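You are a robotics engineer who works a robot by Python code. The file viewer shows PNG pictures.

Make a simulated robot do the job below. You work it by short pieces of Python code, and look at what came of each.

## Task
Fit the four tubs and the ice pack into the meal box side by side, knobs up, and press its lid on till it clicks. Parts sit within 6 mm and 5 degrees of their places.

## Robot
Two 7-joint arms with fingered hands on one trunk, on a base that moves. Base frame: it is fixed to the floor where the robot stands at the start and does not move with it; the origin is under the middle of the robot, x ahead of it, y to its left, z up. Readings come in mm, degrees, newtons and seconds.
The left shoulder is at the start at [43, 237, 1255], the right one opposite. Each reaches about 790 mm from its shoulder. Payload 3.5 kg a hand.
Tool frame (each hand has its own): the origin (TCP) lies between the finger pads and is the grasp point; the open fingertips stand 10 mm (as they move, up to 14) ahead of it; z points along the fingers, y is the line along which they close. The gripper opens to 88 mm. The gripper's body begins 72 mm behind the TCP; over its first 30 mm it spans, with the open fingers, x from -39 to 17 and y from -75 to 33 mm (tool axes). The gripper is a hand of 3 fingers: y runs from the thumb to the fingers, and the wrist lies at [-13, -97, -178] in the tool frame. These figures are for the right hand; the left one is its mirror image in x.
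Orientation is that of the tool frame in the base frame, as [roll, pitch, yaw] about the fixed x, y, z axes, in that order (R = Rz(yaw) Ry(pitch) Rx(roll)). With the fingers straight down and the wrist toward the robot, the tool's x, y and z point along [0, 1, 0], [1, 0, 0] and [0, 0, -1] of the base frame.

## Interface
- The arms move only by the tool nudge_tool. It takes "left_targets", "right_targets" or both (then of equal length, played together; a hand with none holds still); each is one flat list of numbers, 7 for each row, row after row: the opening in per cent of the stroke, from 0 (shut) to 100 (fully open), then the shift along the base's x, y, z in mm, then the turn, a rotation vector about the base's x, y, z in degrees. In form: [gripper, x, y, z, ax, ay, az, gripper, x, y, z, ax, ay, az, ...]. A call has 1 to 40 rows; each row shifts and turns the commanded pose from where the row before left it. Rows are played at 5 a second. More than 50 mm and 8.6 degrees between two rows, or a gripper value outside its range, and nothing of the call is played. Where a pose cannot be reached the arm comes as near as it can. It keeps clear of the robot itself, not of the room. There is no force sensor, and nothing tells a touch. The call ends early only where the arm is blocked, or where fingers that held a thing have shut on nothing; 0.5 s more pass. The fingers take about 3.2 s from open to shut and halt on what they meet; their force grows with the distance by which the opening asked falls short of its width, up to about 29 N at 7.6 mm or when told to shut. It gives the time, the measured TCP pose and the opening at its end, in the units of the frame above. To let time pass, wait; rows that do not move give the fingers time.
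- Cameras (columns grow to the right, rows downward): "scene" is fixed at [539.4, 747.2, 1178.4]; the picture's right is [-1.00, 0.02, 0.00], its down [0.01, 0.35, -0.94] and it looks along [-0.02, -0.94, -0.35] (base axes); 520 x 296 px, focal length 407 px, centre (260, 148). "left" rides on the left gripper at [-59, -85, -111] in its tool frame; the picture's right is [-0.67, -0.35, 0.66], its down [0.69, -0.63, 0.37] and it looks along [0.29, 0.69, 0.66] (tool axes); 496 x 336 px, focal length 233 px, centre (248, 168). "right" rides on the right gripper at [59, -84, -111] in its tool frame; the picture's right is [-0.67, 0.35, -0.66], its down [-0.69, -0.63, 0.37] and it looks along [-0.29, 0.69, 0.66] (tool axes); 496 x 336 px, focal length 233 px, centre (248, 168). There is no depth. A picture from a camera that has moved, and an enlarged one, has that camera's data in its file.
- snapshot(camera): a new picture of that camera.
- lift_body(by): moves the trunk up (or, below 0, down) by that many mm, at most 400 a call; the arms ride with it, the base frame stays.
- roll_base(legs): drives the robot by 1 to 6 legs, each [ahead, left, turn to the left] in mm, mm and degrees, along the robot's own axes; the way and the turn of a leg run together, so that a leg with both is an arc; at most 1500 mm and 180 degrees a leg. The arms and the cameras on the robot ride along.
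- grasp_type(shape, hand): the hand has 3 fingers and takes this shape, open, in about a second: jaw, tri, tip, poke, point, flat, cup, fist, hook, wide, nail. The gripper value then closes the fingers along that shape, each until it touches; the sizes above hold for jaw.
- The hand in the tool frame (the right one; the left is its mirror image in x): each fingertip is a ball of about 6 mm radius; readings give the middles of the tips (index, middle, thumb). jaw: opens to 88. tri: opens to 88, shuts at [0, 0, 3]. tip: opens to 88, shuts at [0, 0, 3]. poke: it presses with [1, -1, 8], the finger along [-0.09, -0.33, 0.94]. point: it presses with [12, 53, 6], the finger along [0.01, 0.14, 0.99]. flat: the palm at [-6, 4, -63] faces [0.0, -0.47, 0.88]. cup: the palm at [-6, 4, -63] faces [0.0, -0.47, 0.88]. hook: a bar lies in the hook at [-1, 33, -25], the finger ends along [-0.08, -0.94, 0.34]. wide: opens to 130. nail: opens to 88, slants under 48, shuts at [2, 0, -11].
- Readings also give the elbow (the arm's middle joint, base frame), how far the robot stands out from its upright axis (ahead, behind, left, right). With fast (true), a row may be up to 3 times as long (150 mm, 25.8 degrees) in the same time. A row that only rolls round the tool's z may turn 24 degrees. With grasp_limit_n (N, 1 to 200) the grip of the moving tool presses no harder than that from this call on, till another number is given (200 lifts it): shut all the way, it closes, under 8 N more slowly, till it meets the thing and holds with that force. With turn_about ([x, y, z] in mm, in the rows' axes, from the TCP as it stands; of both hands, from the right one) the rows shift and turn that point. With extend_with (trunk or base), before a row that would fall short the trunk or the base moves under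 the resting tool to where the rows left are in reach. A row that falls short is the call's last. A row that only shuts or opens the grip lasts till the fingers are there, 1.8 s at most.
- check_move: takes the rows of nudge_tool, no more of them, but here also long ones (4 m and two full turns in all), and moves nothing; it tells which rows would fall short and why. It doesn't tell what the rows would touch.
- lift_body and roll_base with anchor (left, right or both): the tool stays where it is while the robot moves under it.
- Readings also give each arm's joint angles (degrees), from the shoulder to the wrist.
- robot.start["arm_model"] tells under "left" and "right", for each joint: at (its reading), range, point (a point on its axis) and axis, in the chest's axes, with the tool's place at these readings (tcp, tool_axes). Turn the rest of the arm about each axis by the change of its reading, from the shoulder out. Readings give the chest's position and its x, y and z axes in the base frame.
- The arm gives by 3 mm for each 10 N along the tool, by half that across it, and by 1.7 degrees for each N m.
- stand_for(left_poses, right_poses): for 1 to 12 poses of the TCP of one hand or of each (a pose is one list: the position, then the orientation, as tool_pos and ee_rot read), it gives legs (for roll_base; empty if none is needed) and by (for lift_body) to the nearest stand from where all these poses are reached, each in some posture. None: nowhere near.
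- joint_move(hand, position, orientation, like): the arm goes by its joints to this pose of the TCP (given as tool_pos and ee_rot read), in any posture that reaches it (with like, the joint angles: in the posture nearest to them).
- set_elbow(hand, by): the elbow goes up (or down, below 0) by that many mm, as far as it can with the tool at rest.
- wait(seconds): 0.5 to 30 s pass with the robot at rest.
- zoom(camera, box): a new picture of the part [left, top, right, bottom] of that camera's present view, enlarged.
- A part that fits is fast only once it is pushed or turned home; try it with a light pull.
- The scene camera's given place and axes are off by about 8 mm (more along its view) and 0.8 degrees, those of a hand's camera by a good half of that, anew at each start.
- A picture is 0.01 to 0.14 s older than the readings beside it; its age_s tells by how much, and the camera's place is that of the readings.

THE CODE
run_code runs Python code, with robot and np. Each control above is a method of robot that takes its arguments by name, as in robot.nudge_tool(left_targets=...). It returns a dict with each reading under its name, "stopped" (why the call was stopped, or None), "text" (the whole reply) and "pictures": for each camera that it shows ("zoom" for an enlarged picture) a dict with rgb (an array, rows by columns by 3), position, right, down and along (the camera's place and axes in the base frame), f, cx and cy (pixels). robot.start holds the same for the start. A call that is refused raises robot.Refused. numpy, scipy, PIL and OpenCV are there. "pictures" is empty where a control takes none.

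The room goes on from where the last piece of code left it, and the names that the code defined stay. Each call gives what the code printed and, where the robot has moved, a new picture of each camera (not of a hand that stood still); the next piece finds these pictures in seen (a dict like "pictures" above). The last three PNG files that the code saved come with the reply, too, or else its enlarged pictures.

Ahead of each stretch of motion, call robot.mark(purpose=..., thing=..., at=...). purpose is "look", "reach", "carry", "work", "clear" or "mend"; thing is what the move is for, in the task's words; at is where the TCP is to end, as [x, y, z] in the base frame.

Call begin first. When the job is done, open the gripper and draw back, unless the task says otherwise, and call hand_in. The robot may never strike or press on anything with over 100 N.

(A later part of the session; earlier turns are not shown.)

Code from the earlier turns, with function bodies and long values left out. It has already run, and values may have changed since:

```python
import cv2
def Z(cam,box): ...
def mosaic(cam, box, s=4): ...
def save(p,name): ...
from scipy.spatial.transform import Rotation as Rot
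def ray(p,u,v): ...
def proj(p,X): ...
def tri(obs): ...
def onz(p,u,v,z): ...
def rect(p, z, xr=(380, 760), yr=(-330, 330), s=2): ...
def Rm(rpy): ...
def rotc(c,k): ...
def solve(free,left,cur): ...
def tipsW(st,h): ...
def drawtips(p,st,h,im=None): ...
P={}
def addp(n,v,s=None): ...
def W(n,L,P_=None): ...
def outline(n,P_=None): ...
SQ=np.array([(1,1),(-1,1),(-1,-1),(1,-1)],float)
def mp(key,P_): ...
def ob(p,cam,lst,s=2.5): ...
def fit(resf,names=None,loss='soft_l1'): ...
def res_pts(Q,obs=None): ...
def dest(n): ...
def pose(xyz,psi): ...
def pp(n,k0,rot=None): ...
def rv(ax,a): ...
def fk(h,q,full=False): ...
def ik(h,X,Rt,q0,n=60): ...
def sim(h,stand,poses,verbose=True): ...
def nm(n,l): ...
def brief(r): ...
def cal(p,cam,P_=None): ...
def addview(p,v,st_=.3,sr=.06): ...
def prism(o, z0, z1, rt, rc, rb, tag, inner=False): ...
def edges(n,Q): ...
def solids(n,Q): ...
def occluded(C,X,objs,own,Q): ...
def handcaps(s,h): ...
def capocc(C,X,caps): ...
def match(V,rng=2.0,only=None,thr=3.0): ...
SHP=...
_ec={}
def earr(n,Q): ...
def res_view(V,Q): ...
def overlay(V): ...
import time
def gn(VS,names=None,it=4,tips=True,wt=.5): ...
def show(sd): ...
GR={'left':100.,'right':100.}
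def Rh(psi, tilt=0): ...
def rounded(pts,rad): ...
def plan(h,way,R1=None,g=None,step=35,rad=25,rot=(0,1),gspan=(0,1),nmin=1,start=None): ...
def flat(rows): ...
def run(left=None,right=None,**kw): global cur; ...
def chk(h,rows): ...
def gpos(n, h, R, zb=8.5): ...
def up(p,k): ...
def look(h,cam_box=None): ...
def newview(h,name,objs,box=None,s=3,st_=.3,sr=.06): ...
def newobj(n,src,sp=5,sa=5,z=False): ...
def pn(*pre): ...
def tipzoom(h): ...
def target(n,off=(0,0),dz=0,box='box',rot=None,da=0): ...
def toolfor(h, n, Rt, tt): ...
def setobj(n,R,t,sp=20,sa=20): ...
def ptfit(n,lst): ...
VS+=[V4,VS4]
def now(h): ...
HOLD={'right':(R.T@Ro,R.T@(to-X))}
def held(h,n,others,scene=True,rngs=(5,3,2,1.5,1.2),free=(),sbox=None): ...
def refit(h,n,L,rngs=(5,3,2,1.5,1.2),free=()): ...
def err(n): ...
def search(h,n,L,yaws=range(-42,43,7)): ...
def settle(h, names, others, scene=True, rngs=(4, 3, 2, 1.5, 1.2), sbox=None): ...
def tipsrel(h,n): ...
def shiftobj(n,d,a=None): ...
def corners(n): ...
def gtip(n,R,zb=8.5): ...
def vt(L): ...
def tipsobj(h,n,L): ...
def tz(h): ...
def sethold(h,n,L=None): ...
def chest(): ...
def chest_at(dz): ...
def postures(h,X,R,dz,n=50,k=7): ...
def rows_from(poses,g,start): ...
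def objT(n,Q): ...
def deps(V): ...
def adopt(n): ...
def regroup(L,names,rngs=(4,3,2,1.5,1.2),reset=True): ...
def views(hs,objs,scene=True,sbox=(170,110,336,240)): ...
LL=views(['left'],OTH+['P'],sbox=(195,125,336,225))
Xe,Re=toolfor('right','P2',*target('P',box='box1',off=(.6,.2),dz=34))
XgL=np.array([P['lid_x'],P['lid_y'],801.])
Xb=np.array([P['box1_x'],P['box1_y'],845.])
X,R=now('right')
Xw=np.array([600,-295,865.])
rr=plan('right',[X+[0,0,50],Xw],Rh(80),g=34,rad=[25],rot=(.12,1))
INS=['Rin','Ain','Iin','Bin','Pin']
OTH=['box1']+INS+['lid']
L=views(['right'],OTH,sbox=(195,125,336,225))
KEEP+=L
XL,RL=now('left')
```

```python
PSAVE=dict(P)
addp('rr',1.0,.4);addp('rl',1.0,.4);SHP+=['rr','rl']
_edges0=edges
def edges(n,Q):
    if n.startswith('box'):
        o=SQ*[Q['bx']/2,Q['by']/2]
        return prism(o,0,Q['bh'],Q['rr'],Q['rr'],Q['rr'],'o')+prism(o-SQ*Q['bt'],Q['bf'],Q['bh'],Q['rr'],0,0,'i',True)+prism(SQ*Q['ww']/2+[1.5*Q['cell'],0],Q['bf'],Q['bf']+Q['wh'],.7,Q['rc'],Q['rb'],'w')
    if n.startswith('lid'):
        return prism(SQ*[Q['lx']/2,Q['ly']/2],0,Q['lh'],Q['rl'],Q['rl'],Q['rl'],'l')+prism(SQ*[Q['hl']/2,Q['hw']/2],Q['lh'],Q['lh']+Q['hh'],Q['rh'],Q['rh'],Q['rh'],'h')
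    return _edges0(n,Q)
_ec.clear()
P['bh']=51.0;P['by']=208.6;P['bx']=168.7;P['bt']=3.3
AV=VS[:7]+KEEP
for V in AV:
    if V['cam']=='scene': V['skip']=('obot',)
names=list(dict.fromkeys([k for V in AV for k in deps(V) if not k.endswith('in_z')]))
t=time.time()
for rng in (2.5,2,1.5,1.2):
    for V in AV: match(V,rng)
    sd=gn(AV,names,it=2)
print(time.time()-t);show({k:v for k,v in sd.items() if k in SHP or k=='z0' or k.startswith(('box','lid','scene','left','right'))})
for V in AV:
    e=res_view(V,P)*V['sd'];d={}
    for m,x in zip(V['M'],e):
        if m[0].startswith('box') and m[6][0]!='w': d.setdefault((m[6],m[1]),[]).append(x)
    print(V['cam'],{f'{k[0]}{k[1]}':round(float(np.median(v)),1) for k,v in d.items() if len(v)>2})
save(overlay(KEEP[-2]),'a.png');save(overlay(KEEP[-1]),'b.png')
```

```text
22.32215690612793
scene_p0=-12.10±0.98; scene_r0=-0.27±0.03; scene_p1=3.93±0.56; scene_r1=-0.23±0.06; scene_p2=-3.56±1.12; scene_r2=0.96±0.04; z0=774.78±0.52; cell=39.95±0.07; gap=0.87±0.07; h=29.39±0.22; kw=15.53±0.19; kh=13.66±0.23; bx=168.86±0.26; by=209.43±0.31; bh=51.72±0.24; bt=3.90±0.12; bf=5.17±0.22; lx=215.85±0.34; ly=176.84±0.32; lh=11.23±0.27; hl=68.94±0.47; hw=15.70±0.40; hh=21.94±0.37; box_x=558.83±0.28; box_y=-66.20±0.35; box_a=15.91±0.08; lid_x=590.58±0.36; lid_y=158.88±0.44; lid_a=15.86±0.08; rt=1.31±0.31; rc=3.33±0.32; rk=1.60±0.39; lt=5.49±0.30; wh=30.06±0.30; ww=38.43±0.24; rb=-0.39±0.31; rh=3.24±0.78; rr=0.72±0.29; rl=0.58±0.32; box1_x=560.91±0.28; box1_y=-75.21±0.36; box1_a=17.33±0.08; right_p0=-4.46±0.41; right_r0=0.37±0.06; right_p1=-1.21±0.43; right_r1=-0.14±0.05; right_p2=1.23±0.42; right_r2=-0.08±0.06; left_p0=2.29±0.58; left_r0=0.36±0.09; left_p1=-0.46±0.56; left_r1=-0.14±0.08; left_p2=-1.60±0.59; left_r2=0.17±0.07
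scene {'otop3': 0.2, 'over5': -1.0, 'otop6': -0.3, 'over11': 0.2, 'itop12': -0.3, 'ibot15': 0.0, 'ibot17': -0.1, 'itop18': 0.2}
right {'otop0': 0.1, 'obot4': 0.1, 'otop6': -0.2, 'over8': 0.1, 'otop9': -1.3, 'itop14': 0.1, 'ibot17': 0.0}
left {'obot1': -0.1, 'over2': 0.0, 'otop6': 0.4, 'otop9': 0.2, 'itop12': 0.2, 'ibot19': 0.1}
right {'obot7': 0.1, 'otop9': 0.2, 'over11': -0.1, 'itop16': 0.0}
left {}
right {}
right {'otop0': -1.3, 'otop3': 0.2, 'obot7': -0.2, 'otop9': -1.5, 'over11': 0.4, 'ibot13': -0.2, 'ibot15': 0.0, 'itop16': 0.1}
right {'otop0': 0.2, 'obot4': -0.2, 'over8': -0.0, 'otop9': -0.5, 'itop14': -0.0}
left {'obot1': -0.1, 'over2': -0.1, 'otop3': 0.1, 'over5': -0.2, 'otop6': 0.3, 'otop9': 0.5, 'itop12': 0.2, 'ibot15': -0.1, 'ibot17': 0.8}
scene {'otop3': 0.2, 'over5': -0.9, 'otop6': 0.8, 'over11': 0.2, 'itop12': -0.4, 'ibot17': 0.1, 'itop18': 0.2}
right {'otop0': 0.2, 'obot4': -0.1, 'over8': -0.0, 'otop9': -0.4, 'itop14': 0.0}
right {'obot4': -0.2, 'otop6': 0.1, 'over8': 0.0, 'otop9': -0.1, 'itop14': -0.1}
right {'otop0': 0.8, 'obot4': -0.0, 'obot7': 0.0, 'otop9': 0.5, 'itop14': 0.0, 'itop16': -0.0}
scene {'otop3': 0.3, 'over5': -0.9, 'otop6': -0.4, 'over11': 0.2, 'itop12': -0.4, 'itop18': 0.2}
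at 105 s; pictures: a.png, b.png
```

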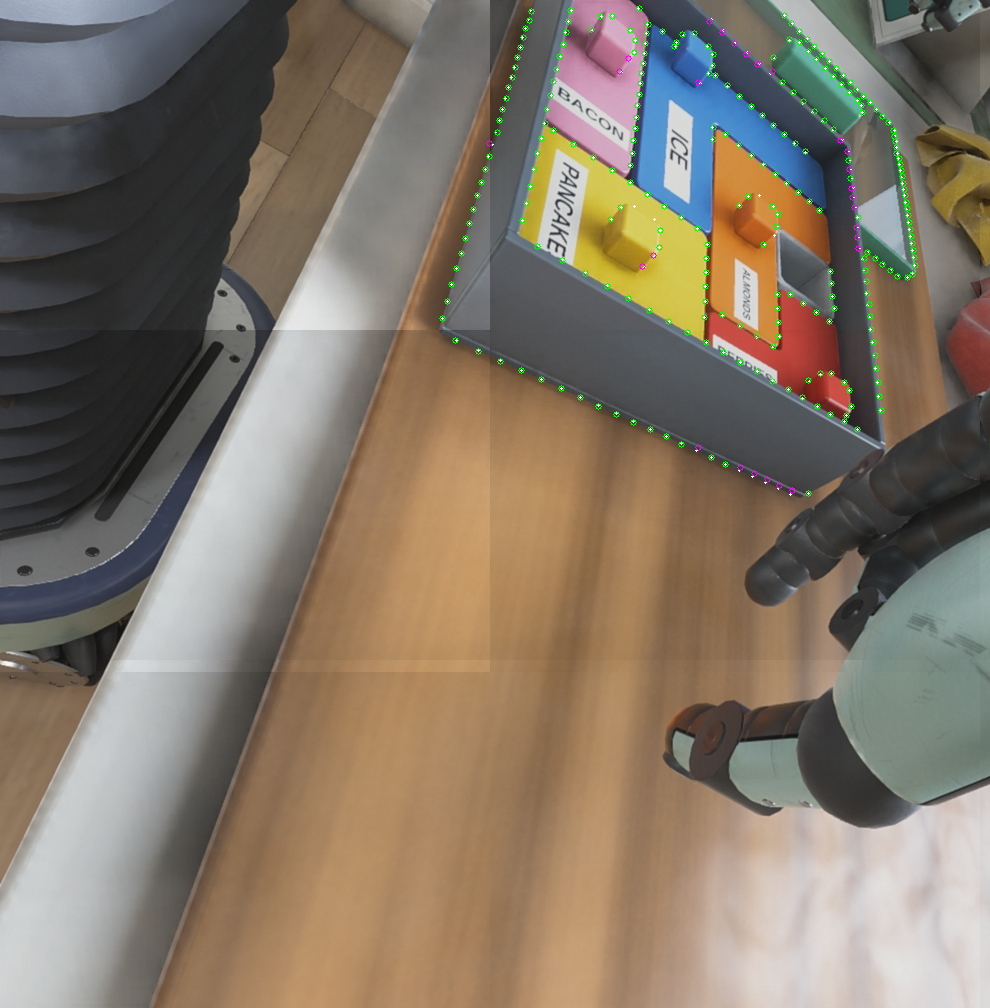

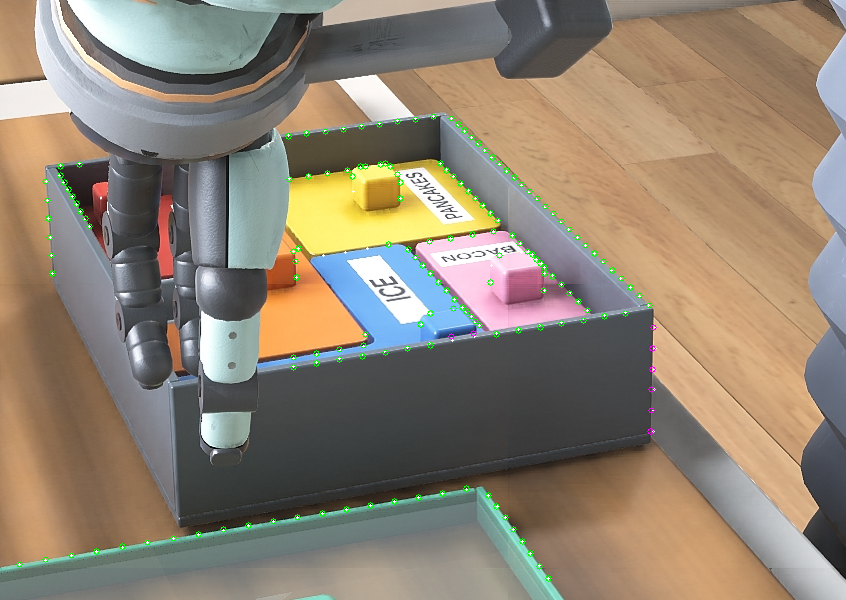

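```python
def rectl(p,cam,n,z,xr,yr,s=12):
    c=cal(p,cam);R,t=objT(n,P)
    xs=np.arange(xr[1],xr[0],-1/s);ys=np.arange(yr[1],yr[0],-1/s);X,Y=np.meshgrid(xs,ys,indexing='ij')
    uv=proj(c,np.stack([X.ravel(),Y.ravel(),np.full(X.size,z)],1)@R.T+t)-.5
    return cv2.remap(p['rgb'],uv[:,0].reshape(X.shape).astype(np.float32),uv[:,1].reshape(X.shape).astype(np.float32),cv2.INTER_CUBIC)
def zat(cam,Xp,vid=None,k=6):
    b=robot.snapshot(camera=cam)['pictures'][cam];H,Wd=b['rgb'].shape[:2];u,v=proj(cal(b,cam),Xp)[0]
    l=float(np.clip(u-Wd/k/2,0,Wd-Wd/k));t=float(np.clip(v-H/k/2,0,H-H/k));z=Z(cam,[l,t,l+Wd/k,t+H/k])
    if vid: z['vid']=vid
    return z
def wire(c,n,im,rings,col):
    R,t=objT(n,P)
    for hx,hy,z in rings:
        o=np.c_[SQ*[hx,hy],np.full(4,z)]@R.T+t
        for i in range(4):
            for X in np.linspace(o[i],o[(i+1)%4],60):
                if (X-c['position'])@c['along']>10:
                    u=proj(c,X)[0]
                    if np.abs(u).max()<5000: cv2.circle(im,(int(u[0]),int(u[1])),1,col,-1)
    return im
Rl,tl=objT('lid',P);Rb,tb=objT('box1',P)
LL=views(['left'],OTH,scene=False);regroup(LL,[],(2.5,1.5,1.2));print(vt(LL))
ims=[]
for cam,vid,Xp in [('left',LL[0]['p']['vid'],tl+Rl@[-108,-88,8]),('left',LL[0]['p']['vid'],tb+Rb@[84,104,45]),('right',KEEP[-2]['p']['vid'],tb+Rb@[-84,-104,45]),('left',LL[0]['p']['vid'],tb+Rb@[-84,104,45])]:
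    c=up(cal(zat(cam,Xp,vid),cam),1.6);im=c['rgb'].copy()
    wire(c,'box1',im,[(P['bx']/2,P['by']/2,P['bh']),(P['bx']/2-P['bt'],P['by']/2-P['bt'],P['bh'])],(255,0,0));wire(c,'lid',im,[(P['lx']/2,P['ly']/2,P['lh']),(P['lx']/2-3,P['ly']/2-3,0)],(255,255,0));ims.append(im)
save(np.vstack([np.hstack(ims[:2]),np.hstack(ims[2:])]),'a.png')
ims=[]
for Xp in [tl+Rl@[-108,88,8],tl+Rl@[-108,-88,8],tb+Rb@[-84,104,45],tb+Rb@[-84,-104,45]]:
    c=up(cal(zat('scene',Xp,None,12),'scene'),1.5);im=c['rgb'].copy()
    wire(c,'box1',im,[(P['bx']/2,P['by']/2,P['bh']),(P['bx']/2-P['bt'],P['by']/2-P['bt'],P['bh'])],(255,0,0));wire(c,'lid',im,[(P['lx']/2,P['ly']/2,P['lh']),(P['lx']/2-3,P['ly']/2-3,0)],(255,255,0));ims.append(im)
save(np.vstack([np.hstack(ims[:2]),np.hstack(ims[2:])]),'b.png')
```

```text
[ 0.49  1.85 -0.16]
at 105 s; pictures: a.png, b.png
```

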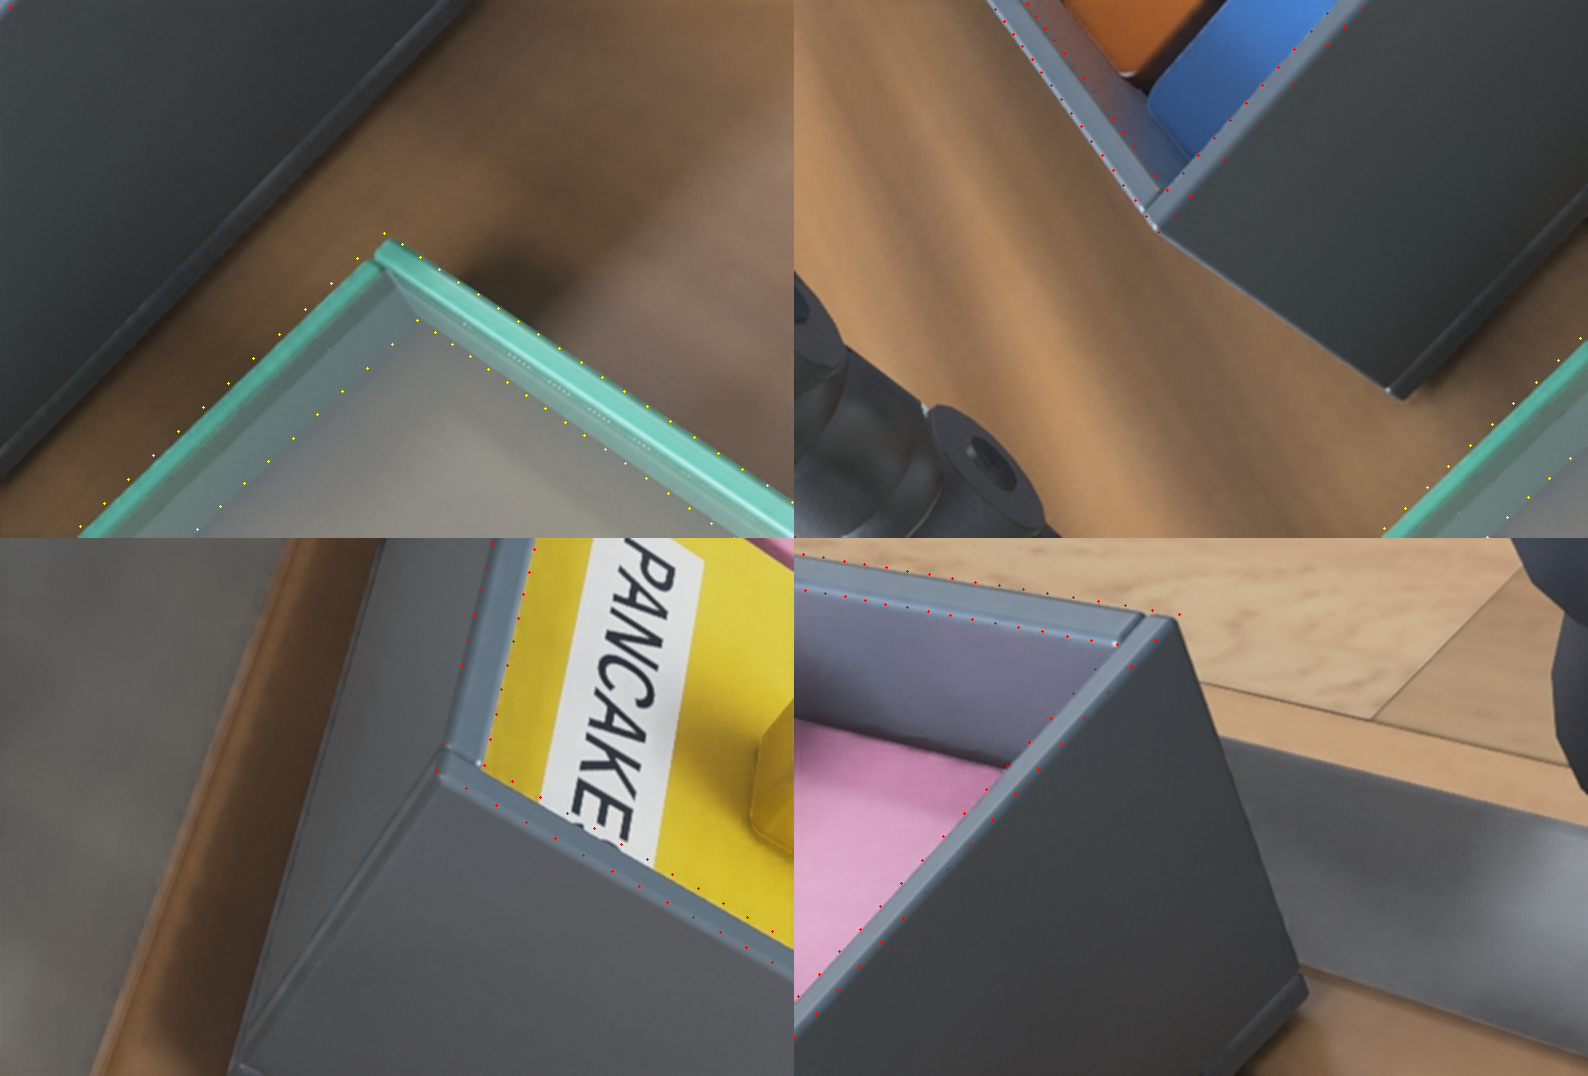

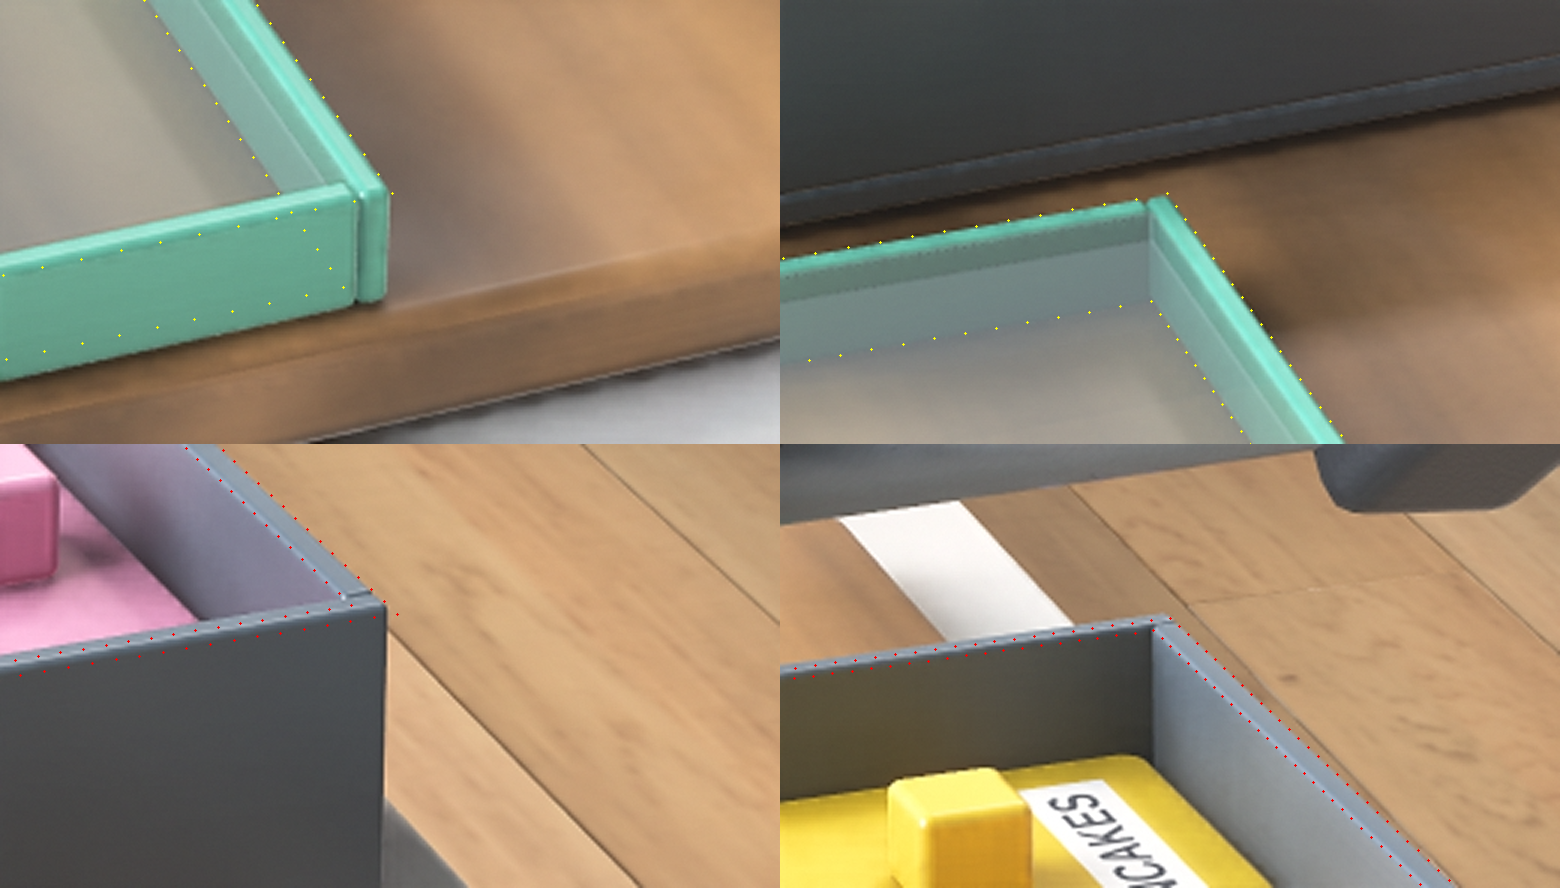

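```python
P.update(bx=168.3,by=208.3,bt=3.1,bh=52,box1_y=-76.2,box1_x=561.2,lx=216.2,ly=176.2)
names2=[k for k in names if k not in ('bx','by','bt','lx','ly')]
for rng in (1.8,1.5,1.2):
    for V in AV: match(V,rng)
    sd=gn(AV,names2,it=2)
show({k:v for k,v in sd.items() if k in SHP or k=='z0' or k.startswith(('box','lid','scene','left','right','Rin','Ain','Iin','Bin','Pin'))})
for V in AV:
    e=res_view(V,P)*V['sd'];d={}
    for m,x in zip(V['M'],e):
        if m[0].startswith(('box','lid')) and m[6][0] not in 'wh': d.setdefault((m[6],m[1]),[]).append(x)
    print(V['cam'],{f'{k[0]}{k[1]}':round(float(np.median(v)),1) for k,v in d.items() if len(v)>2})
regroup(LL,[],(2.5,1.5,1.2));print(vt(LL))
Rl,tl=objT('lid',P);Rb,tb=objT('box1',P)
ims=[]
for Xp in [tb+Rb@[84,104,45],tb+Rb@[84,-104,45],tb+Rb@[-84,104,45],tb+Rb@[-84,-104,45]]:
    c=up(cal(zat('scene',Xp,None,12),'scene'),1.5);im=c['rgb'].copy()
    wire(c,'box1',im,[(P['bx']/2,P['by']/2,P['bh']),(P['bx']/2-P['bt'],P['by']/2-P['bt'],P['bh'])],(255,0,0));ims.append(im)
save(np.vstack([np.hstack(ims[:2]),np.hstack(ims[2:])]),'b.png')
```

```text
scene_p0=-12.46±0.96; scene_r0=-0.33±0.03; scene_p1=3.21±0.53; scene_r1=-0.21±0.06; scene_p2=-4.23±0.55; scene_r2=0.94±0.04; z0=774.35±0.44; cell=39.94±0.06; gap=0.87±0.07; h=29.51±0.22; kw=15.57±0.19; kh=13.67±0.23; bh=51.81±0.22; bf=4.95±0.22; lh=11.48±0.26; hl=69.21±0.43; hw=15.66±0.39; hh=21.94±0.36; box_x=559.00±0.27; box_y=-66.13±0.35; box_a=15.93±0.08; lid_x=590.74±0.36; lid_y=158.80±0.36; lid_a=15.87±0.08; rt=1.24±0.31; rc=3.29±0.31; rk=1.64±0.39; lt=5.48±0.30; wh=30.46±0.29; ww=38.32±0.23; rb=-0.21±0.31; rh=3.49±0.75; rr=-0.31±0.20; rl=0.45±0.29; box1_x=561.10±0.28; box1_y=-75.31±0.36; box1_a=17.35±0.08; right_p0=-4.88±0.41; right_r0=0.40±0.06; right_p1=-1.08±0.40;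 right_r1=-0.09±0.05; right_p2=1.59±0.41; right_r2=-0.07±0.06; left_p0=2.62±0.56; left_r0=0.37±0.08; left_p1=-0.39±0.52; left_r1=-0.15±0.08; left_p2=-0.97±0.56; left_r2=0.14±0.07; Rin_x=61.19±0.31; Rin_y=-82.08±0.24; Rin_a=89.28±0.70; Ain_x=21.47±0.18; Ain_y=-1.44±0.16; Ain_a=-89.79±0.22; Iin_x=-18.81±0.17; Iin_y=79.43±0.17; Iin_a=91.06±0.16; Bin_x=-59.00±0.10; Bin_y=41.05±0.19; Bin_a=90.13±0.16; Pin_x=-39.18±0.22; Pin_y=-60.95±0.42; Pin_a=0.21±0.64
scene {'otop3': 0.2, 'over5': -0.6, 'otop6': -0.4, 'over11': 0.4, 'itop12': -0.4, 'ibot15': 0.1, 'ibot17': -0.2, 'itop18': 0.4, 'lbot1': 0.1, 'ltop3': -0.1, 'ltop6': 0.1, 'lbot10': -0.1}
right {'otop0': 0.2, 'obot4': 0.0, 'otop6': 0.0, 'over8': 0.3, 'otop9': -1.6, 'itop14': 0.1, 'ibot17': 0.3}
left {'obot1': 0.0, 'over2': 0.3, 'otop6': 0.4, 'otop9': 0.1, 'itop12': 0.3, 'ibot19': 0.5, 'ltop0': 0.2, 'lbot4': -0.4, 'ltop6': 0.0, 'ltop9': -0.5}
right {'obot7': 0.5, 'otop9': 0.0, 'over11': 0.4, 'itop16': 0.3}
left {'ltop0': 0.1, 'ltop6': 0.1, 'ltop9': 0.0}
right {}
right {'otop0': -1.4, 'otop3': 0.2, 'obot7': -0.1, 'otop9': 0.5, 'over11': 0.4, 'ibot13': -0.3, 'ibot15': 0.2, 'itop16': 0.2, 'ltop0': -0.1, 'ltop3': 0.4}
right {'otop0': 0.4, 'obot4': -0.1, 'over8': 0.1, 'otop9': -0.7, 'itop14': -0.1, 'lbot7': 0.4}
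left {'obot1': -0.3, 'over2': -0.0, 'otop3': -0.0, 'over5': -0.0, 'otop6': 0.2, 'otop9': 0.5, 'itop12': 0.0, 'ibot15': 0.1, 'ibot17': 0.5, 'lbot1': 0.1, 'ltop3': -0.0, 'ltop6': -0.1, 'ltop9': -0.6}
scene {'otop3': 0.2, 'over5': -0.5, 'otop6': 0.7, 'over11': 0.3, 'itop12': -0.6, 'ibot17': 0.0, 'itop18': 0.4, 'ltop3': -0.1, 'ltop6': 0.1}
right {'otop0': 0.3, 'obot4': -0.1, 'over8': 0.1, 'otop9': -0.5, 'itop14': 0.2, 'lbot7': 0.3}
right {'obot4': -0.1, 'otop6': -0.0, 'over8': 0.2, 'otop9': -0.2, 'itop14': 0.0}
right {'otop0': 0.8, 'obot4': 0.1, 'obot7': -0.1, 'otop9': 0.3, 'itop14': 0.2, 'itop16': -0.2, 'ltop0': -0.2, 'lbot7': 0.7, 'ltop9': 0.5}
scene {'otop3': 0.2, 'over5': -0.5, 'otop6': -0.6, 'over11': 0.4, 'itop12': -0.6, 'itop18': 0.4, 'ltop3': -0.1, 'ltop6': 0.1}

[0.47 1.85 0.11]
at 105 s; pictures: a.png, b.png
```

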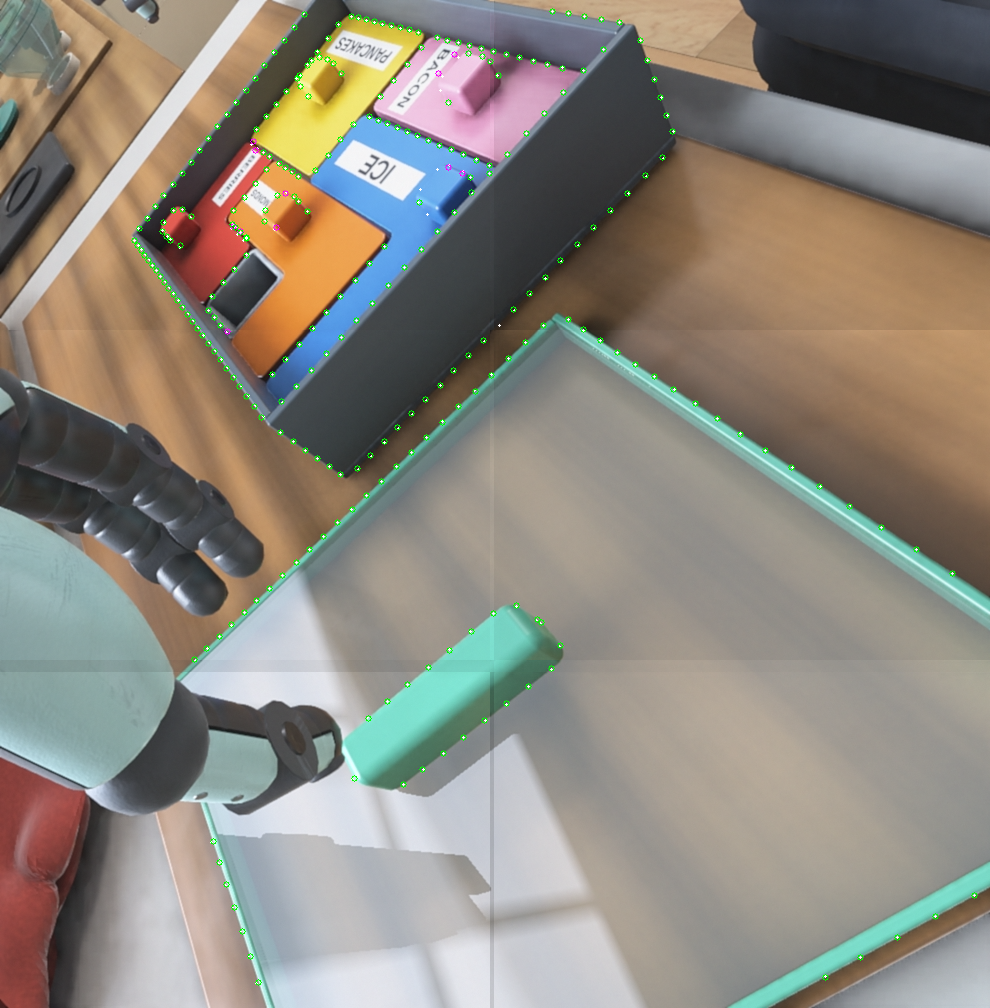

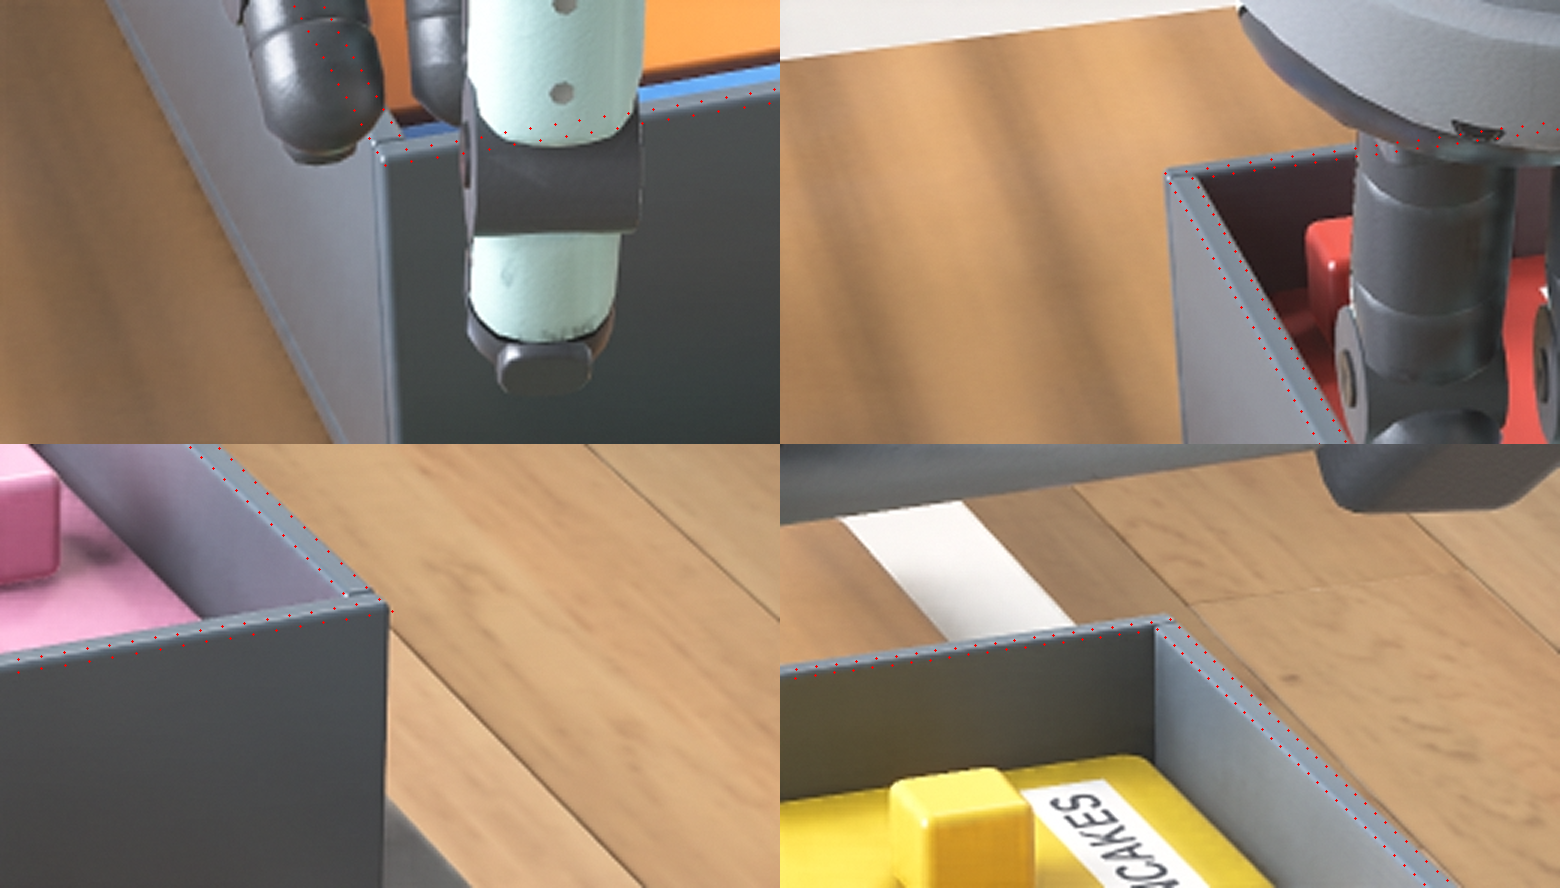

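```python
Rl,tl=objT('lid',P);RgL=Rh(P['lid_a']-90);XgL=tl+[0,0,P['lh']+10]-RgL@[.8,-.8,3];print(XgL)
robot.mark(purpose='reach',thing='lid',at=XgL.round(1).tolist())
r=run(left=plan('left',[XgL-vt(LL)],RgL,g=34,step=22))
L=views(['left'],OTH,scene=False);regroup(L,[],(3,2,1.5,1.2));tipsobj('left','lid',L)
```

```text
[590.19 157.81 798.83]
stopped None t 107.1 chest [183.4, -72.4, 1220.5]
left [590.2, 155.8, 798.5] [179.9, 0.3, 15.5] 29.2 [[-4.4, 20.9, 3.1], [9.0, 21.4, 4.0], [-0.4, -22.0, 3.3]] [91.0, 38.8, -137.2, 85.3, 24.7, 23.8, 41.2] [452.3, 320.0, 1229.5]

tips in lid [[-5.5, -23.9, 21.4], [7.9, -24.5, 20.5], [-1.3, 19.0, 21.1]] view t [0.48 0.48 1.34]
at 107 s; pictures: scene, left, a.png
```

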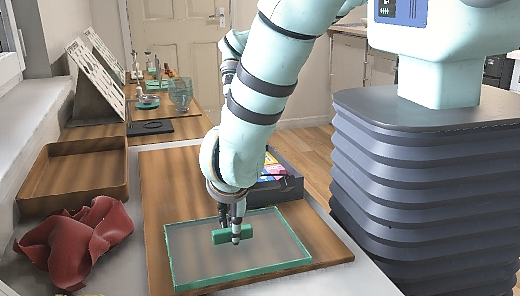

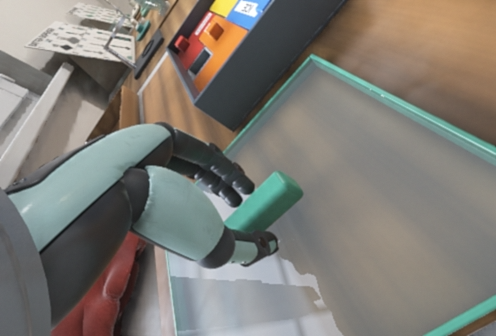

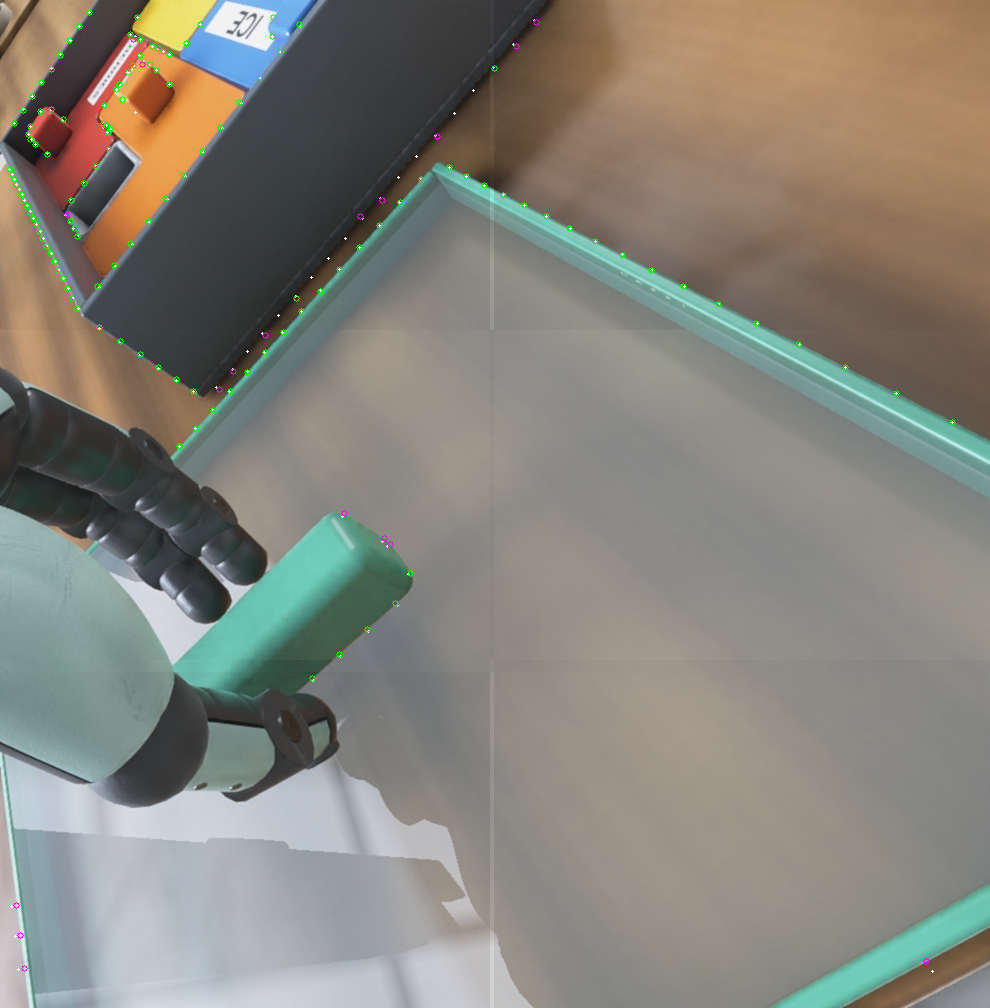

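```python
d=Rl@[0,2.2,0]
r=run(left=[[26,*d,0,0,0],[0,0,0,0,0,0,0]],grasp_limit_n=8)
sethold('left','lid');X,R=now('left')
def lidtarget(dz=0,off=(0,0)):
    Rb,tb=objT('box1',P);return Rb@rv([0,0,1],np.pi/2),tb+Rb@[off[0],off[1],P['bh']+dz]
def liderr(n):
    Rb,tb=objT('box1',P);Rt,tt=lidtarget();Ro,to=objT(n,P)
    print(n,'skirt bottom from rim centre',Rb.T@(to-tt),'rot',Rb.T@Rot.from_matrix(Ro@Rt.T).as_rotvec()*180/np.pi)
    print(' inner corners',((np.c_[SQ*[105,85],np.zeros(4)]@Ro.T+to-tt)@Rb).round(1).tolist())
robot.mark(purpose='carry',thing='lid',at=toolfor('left','lid',*lidtarget(-8))[0].round(1).tolist())
r=run(left=plan('left',[X+[0,0,30]],step=12))
OTH=['box1']+INS
L=held('left','lid1',OTH,sbox=(155,170,325,296));search('left','lid1',L,[-4,0,4])
Xe,Re=toolfor('left','lid1',*lidtarget(14));X,R=now('left');print(Xe,Rot.from_matrix(Re).as_euler('xyz',degrees=True))
rows=plan('left',[[X[0],X[1],888],[Xe[0],Xe[1],888],Xe],Re,rad=[14,22],rot=(.14,.93));print(len(rows));chk('left',rows+[[0,0,0,-35,0,0,0]])
```

```text
stopped None t 108.5 chest [183.6, -72.2, 1220.5]
left [589.2, 159.2, 798.0] [179.9, 0.3, 15.5] 13.9 [[-4.7, 11.8, 2.5], [8.8, 12.4, 3.2], [-0.8, -11.6, 1.8]] [91.0, 39.2, -137.3, 85.4, 24.5, 23.9, 41.0] [449.5, 324.7, 1228.4]
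stopped None t 109.7 chest [183.5, -72.4, 1220.5]
left [588.4, 159.4, 828.9] [179.9, 0.2, 15.6] 13.9 [[-4.7, 11.8, 2.5], [8.8, 12.4, 3.2], [-0.8, -11.6, 1.8]] [96.1, 41.5, -138.7, 90.4, 24.5, 23.6, 42.6] [450.3, 323.8, 1257.0]
lid1_x=590.93±0.11; lid1_y=159.48±0.37; lid1_z=30.13±0.25; lid1_a=16.78±0.10; lid1_u=0.79±0.08; lid1_v=-0.54±0.10
view t [0.55, -0.27, 0.16] w [-0.02, -0.06, -0.02]
tips in obj [[-6.6, -11.1, 21.7], [6.9, -12.0, 20.8], [-2.2, 12.2, 22.0]]
score 142
lid1_x=590.93±0.11; lid1_y=159.49±0.37; lid1_z=30.13±0.25; lid1_a=16.78±0.10; lid1_u=0.79±0.08; lid1_v=-0.54±0.10
view t [0.55, -0.27, 0.17] w [-0.02, -0.06, -0.02]
tips in obj [[-6.6, -11.1, 21.7], [6.9, -12.0, 20.8], [-2.2, 12.2, 22.0]]
[561.   -77.03 864.1 ] [179.29   0.93 106.17]
19
every row is in reach
left fingertips at the last pose, as now bent (base frame): [[574.0, -79.0, 826.0], [570.0, -66.0, 826.0], [550.0, -81.0, 827.0]]
at 110 s; pictures: scene, left, a.png, b.png
```

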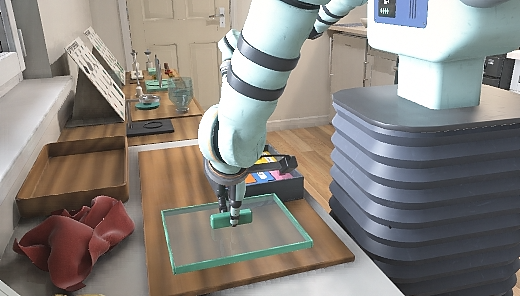

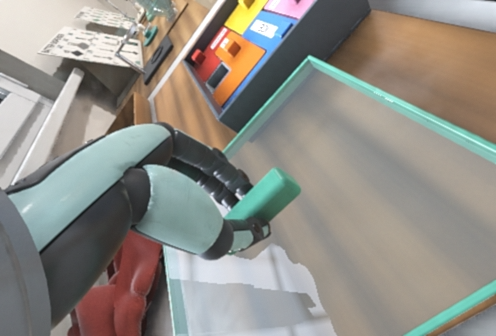

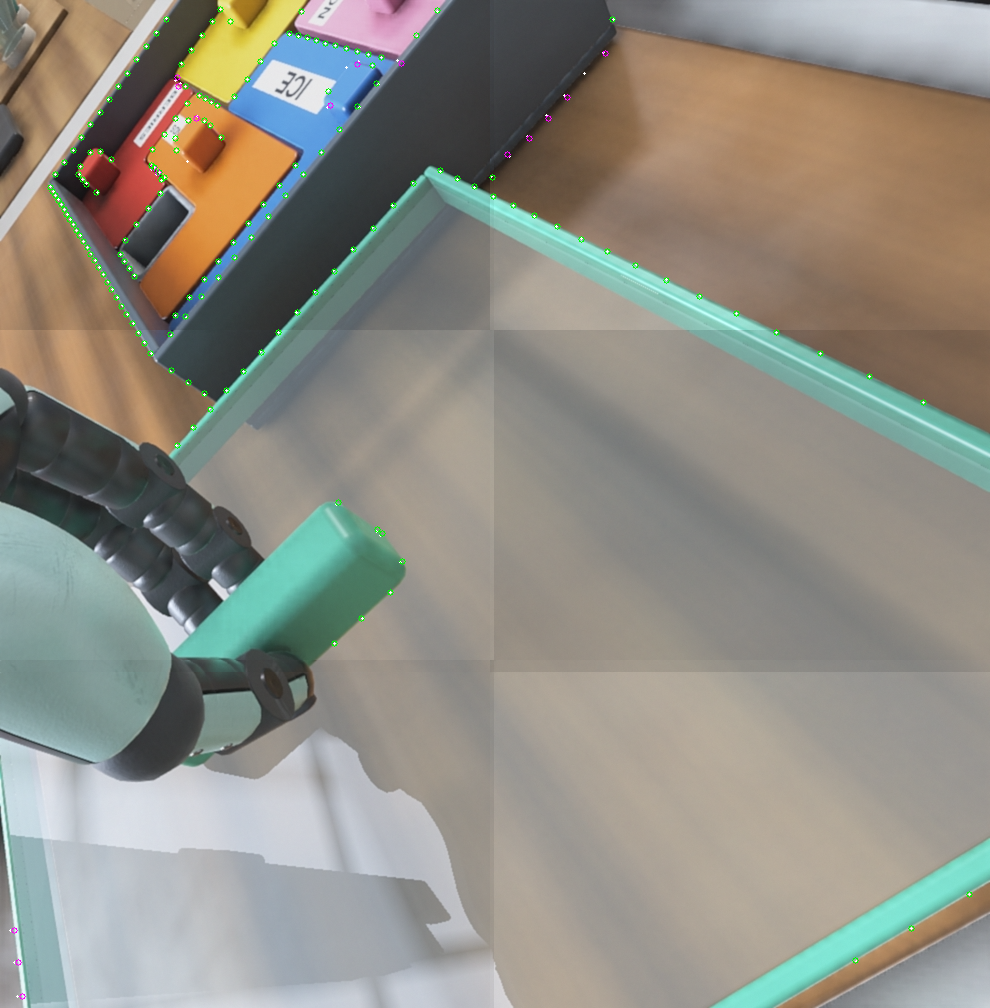

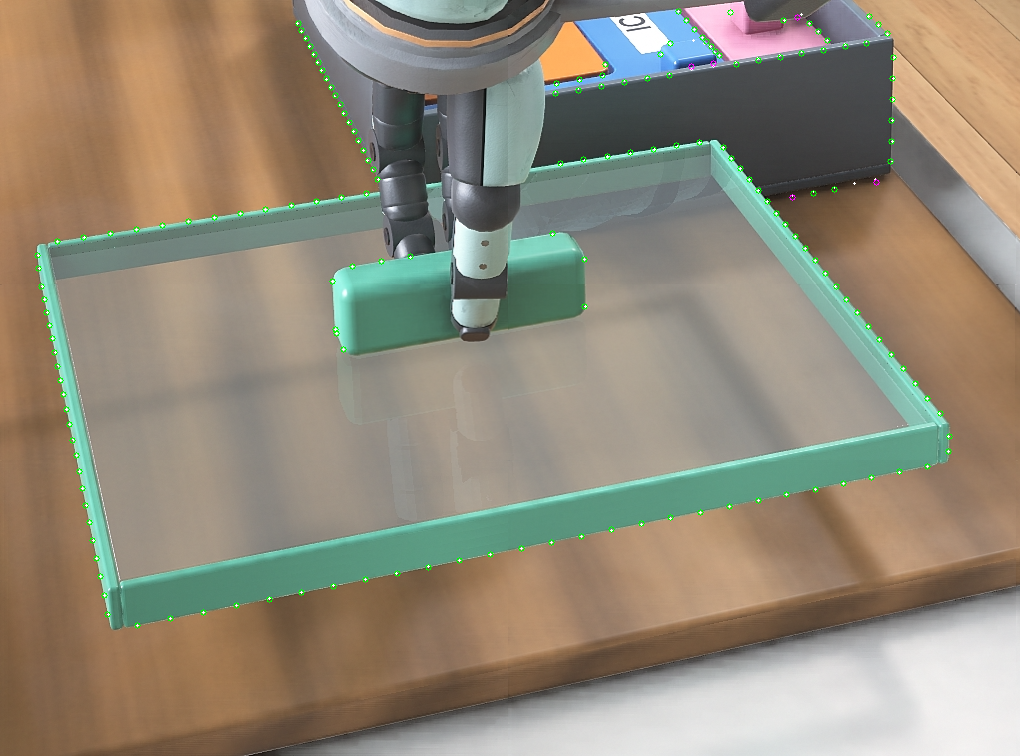

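```python
Xe,Re=toolfor('left','lid1',*lidtarget(12))
rows=plan('left',[[X[0],X[1],884],[Xe[0],Xe[1],884],Xe],Re,rad=[24,20],rot=(.12,.94),nmin=22);chk('left',rows)
r=run(left=rows)
def lidviews(n,rngs=(5,3,2,1.5,1.2),init=None,free=()):
    X,R=now('left')
    if init is None: setobj(n,R@HOLD['left'][0],X+R@HOLD['left'][1])
    else: setobj(n,*init)
    L=views(['left','right'],OTH+[n],sbox=(185,115,325,225));L[2]['skip']=('obot',)
    fr=pn(n,L[0]['p']['vid'],L[1]['p']['vid'],*free)
    for rng in rngs:
        for V in L: match(V,rng)
        sd=gn(L,fr,tips=False,it=3)
    show(sd);print(vt(L),vt(L[1:]));liderr(n)
    Ro,to=objT(n,P);HOLD['left']=(R.T@Ro,R.T@(to-X));tipsobj('left',n,L)
    for V,f in zip(L,('a.png','b.png','c.png')): save(overlay(V),f)
    return L
L=lidviews('lid2',(8,6,4,3,2,1.5,1.2))
```

```text
every row is in reach
left fingertips at the last pose, as now bent (base frame): [[574.0, -79.0, 859.0], [570.0, -66.0, 859.0], [549.0, -81.0, 860.0]]
stopped None t 114.5 chest [181.7, -73.8, 1219.6]
left [561.1, -77.5, 862.3] [179.5, 0.7, 106.0] 13.2 [[-4.1, 12.1, 3.2], [10.5, 12.3, 3.0], [0.6, -11.7, 1.7]] [75.6, 9.5, -93.3, 100.1, 69.0, -112.7, 154.5] [469.7, 187.3, 1122.2]
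lid2_x=560.19±0.12; lid2_y=-77.20±0.30; lid2_z=62.35±0.14; lid2_a=106.01±0.09; lid2_u=0.34±0.08; lid2_v=0.62±0.09
[-0.65 -0.11 -0.21] [-0.38  1.23 -0.74]
lid2 skirt bottom from rim centre [-1.43 -1.53 10.54] rot [ 0.5   0.5  -1.34]
 inner corners [[-83.9, 105.4, 12.2], [-88.9, -104.5, 10.4], [81.1, -108.5, 8.9], [86.0, 101.5, 10.7]]
tips in lid2 [[-4.9, -12.0, 21.9], [9.7, -12.2, 21.8], [-0.2, 11.8, 22.9]] view t [-0.65 -0.11 -0.21]
at 114 s; pictures: scene, left, a.png, b.png, c.png
```

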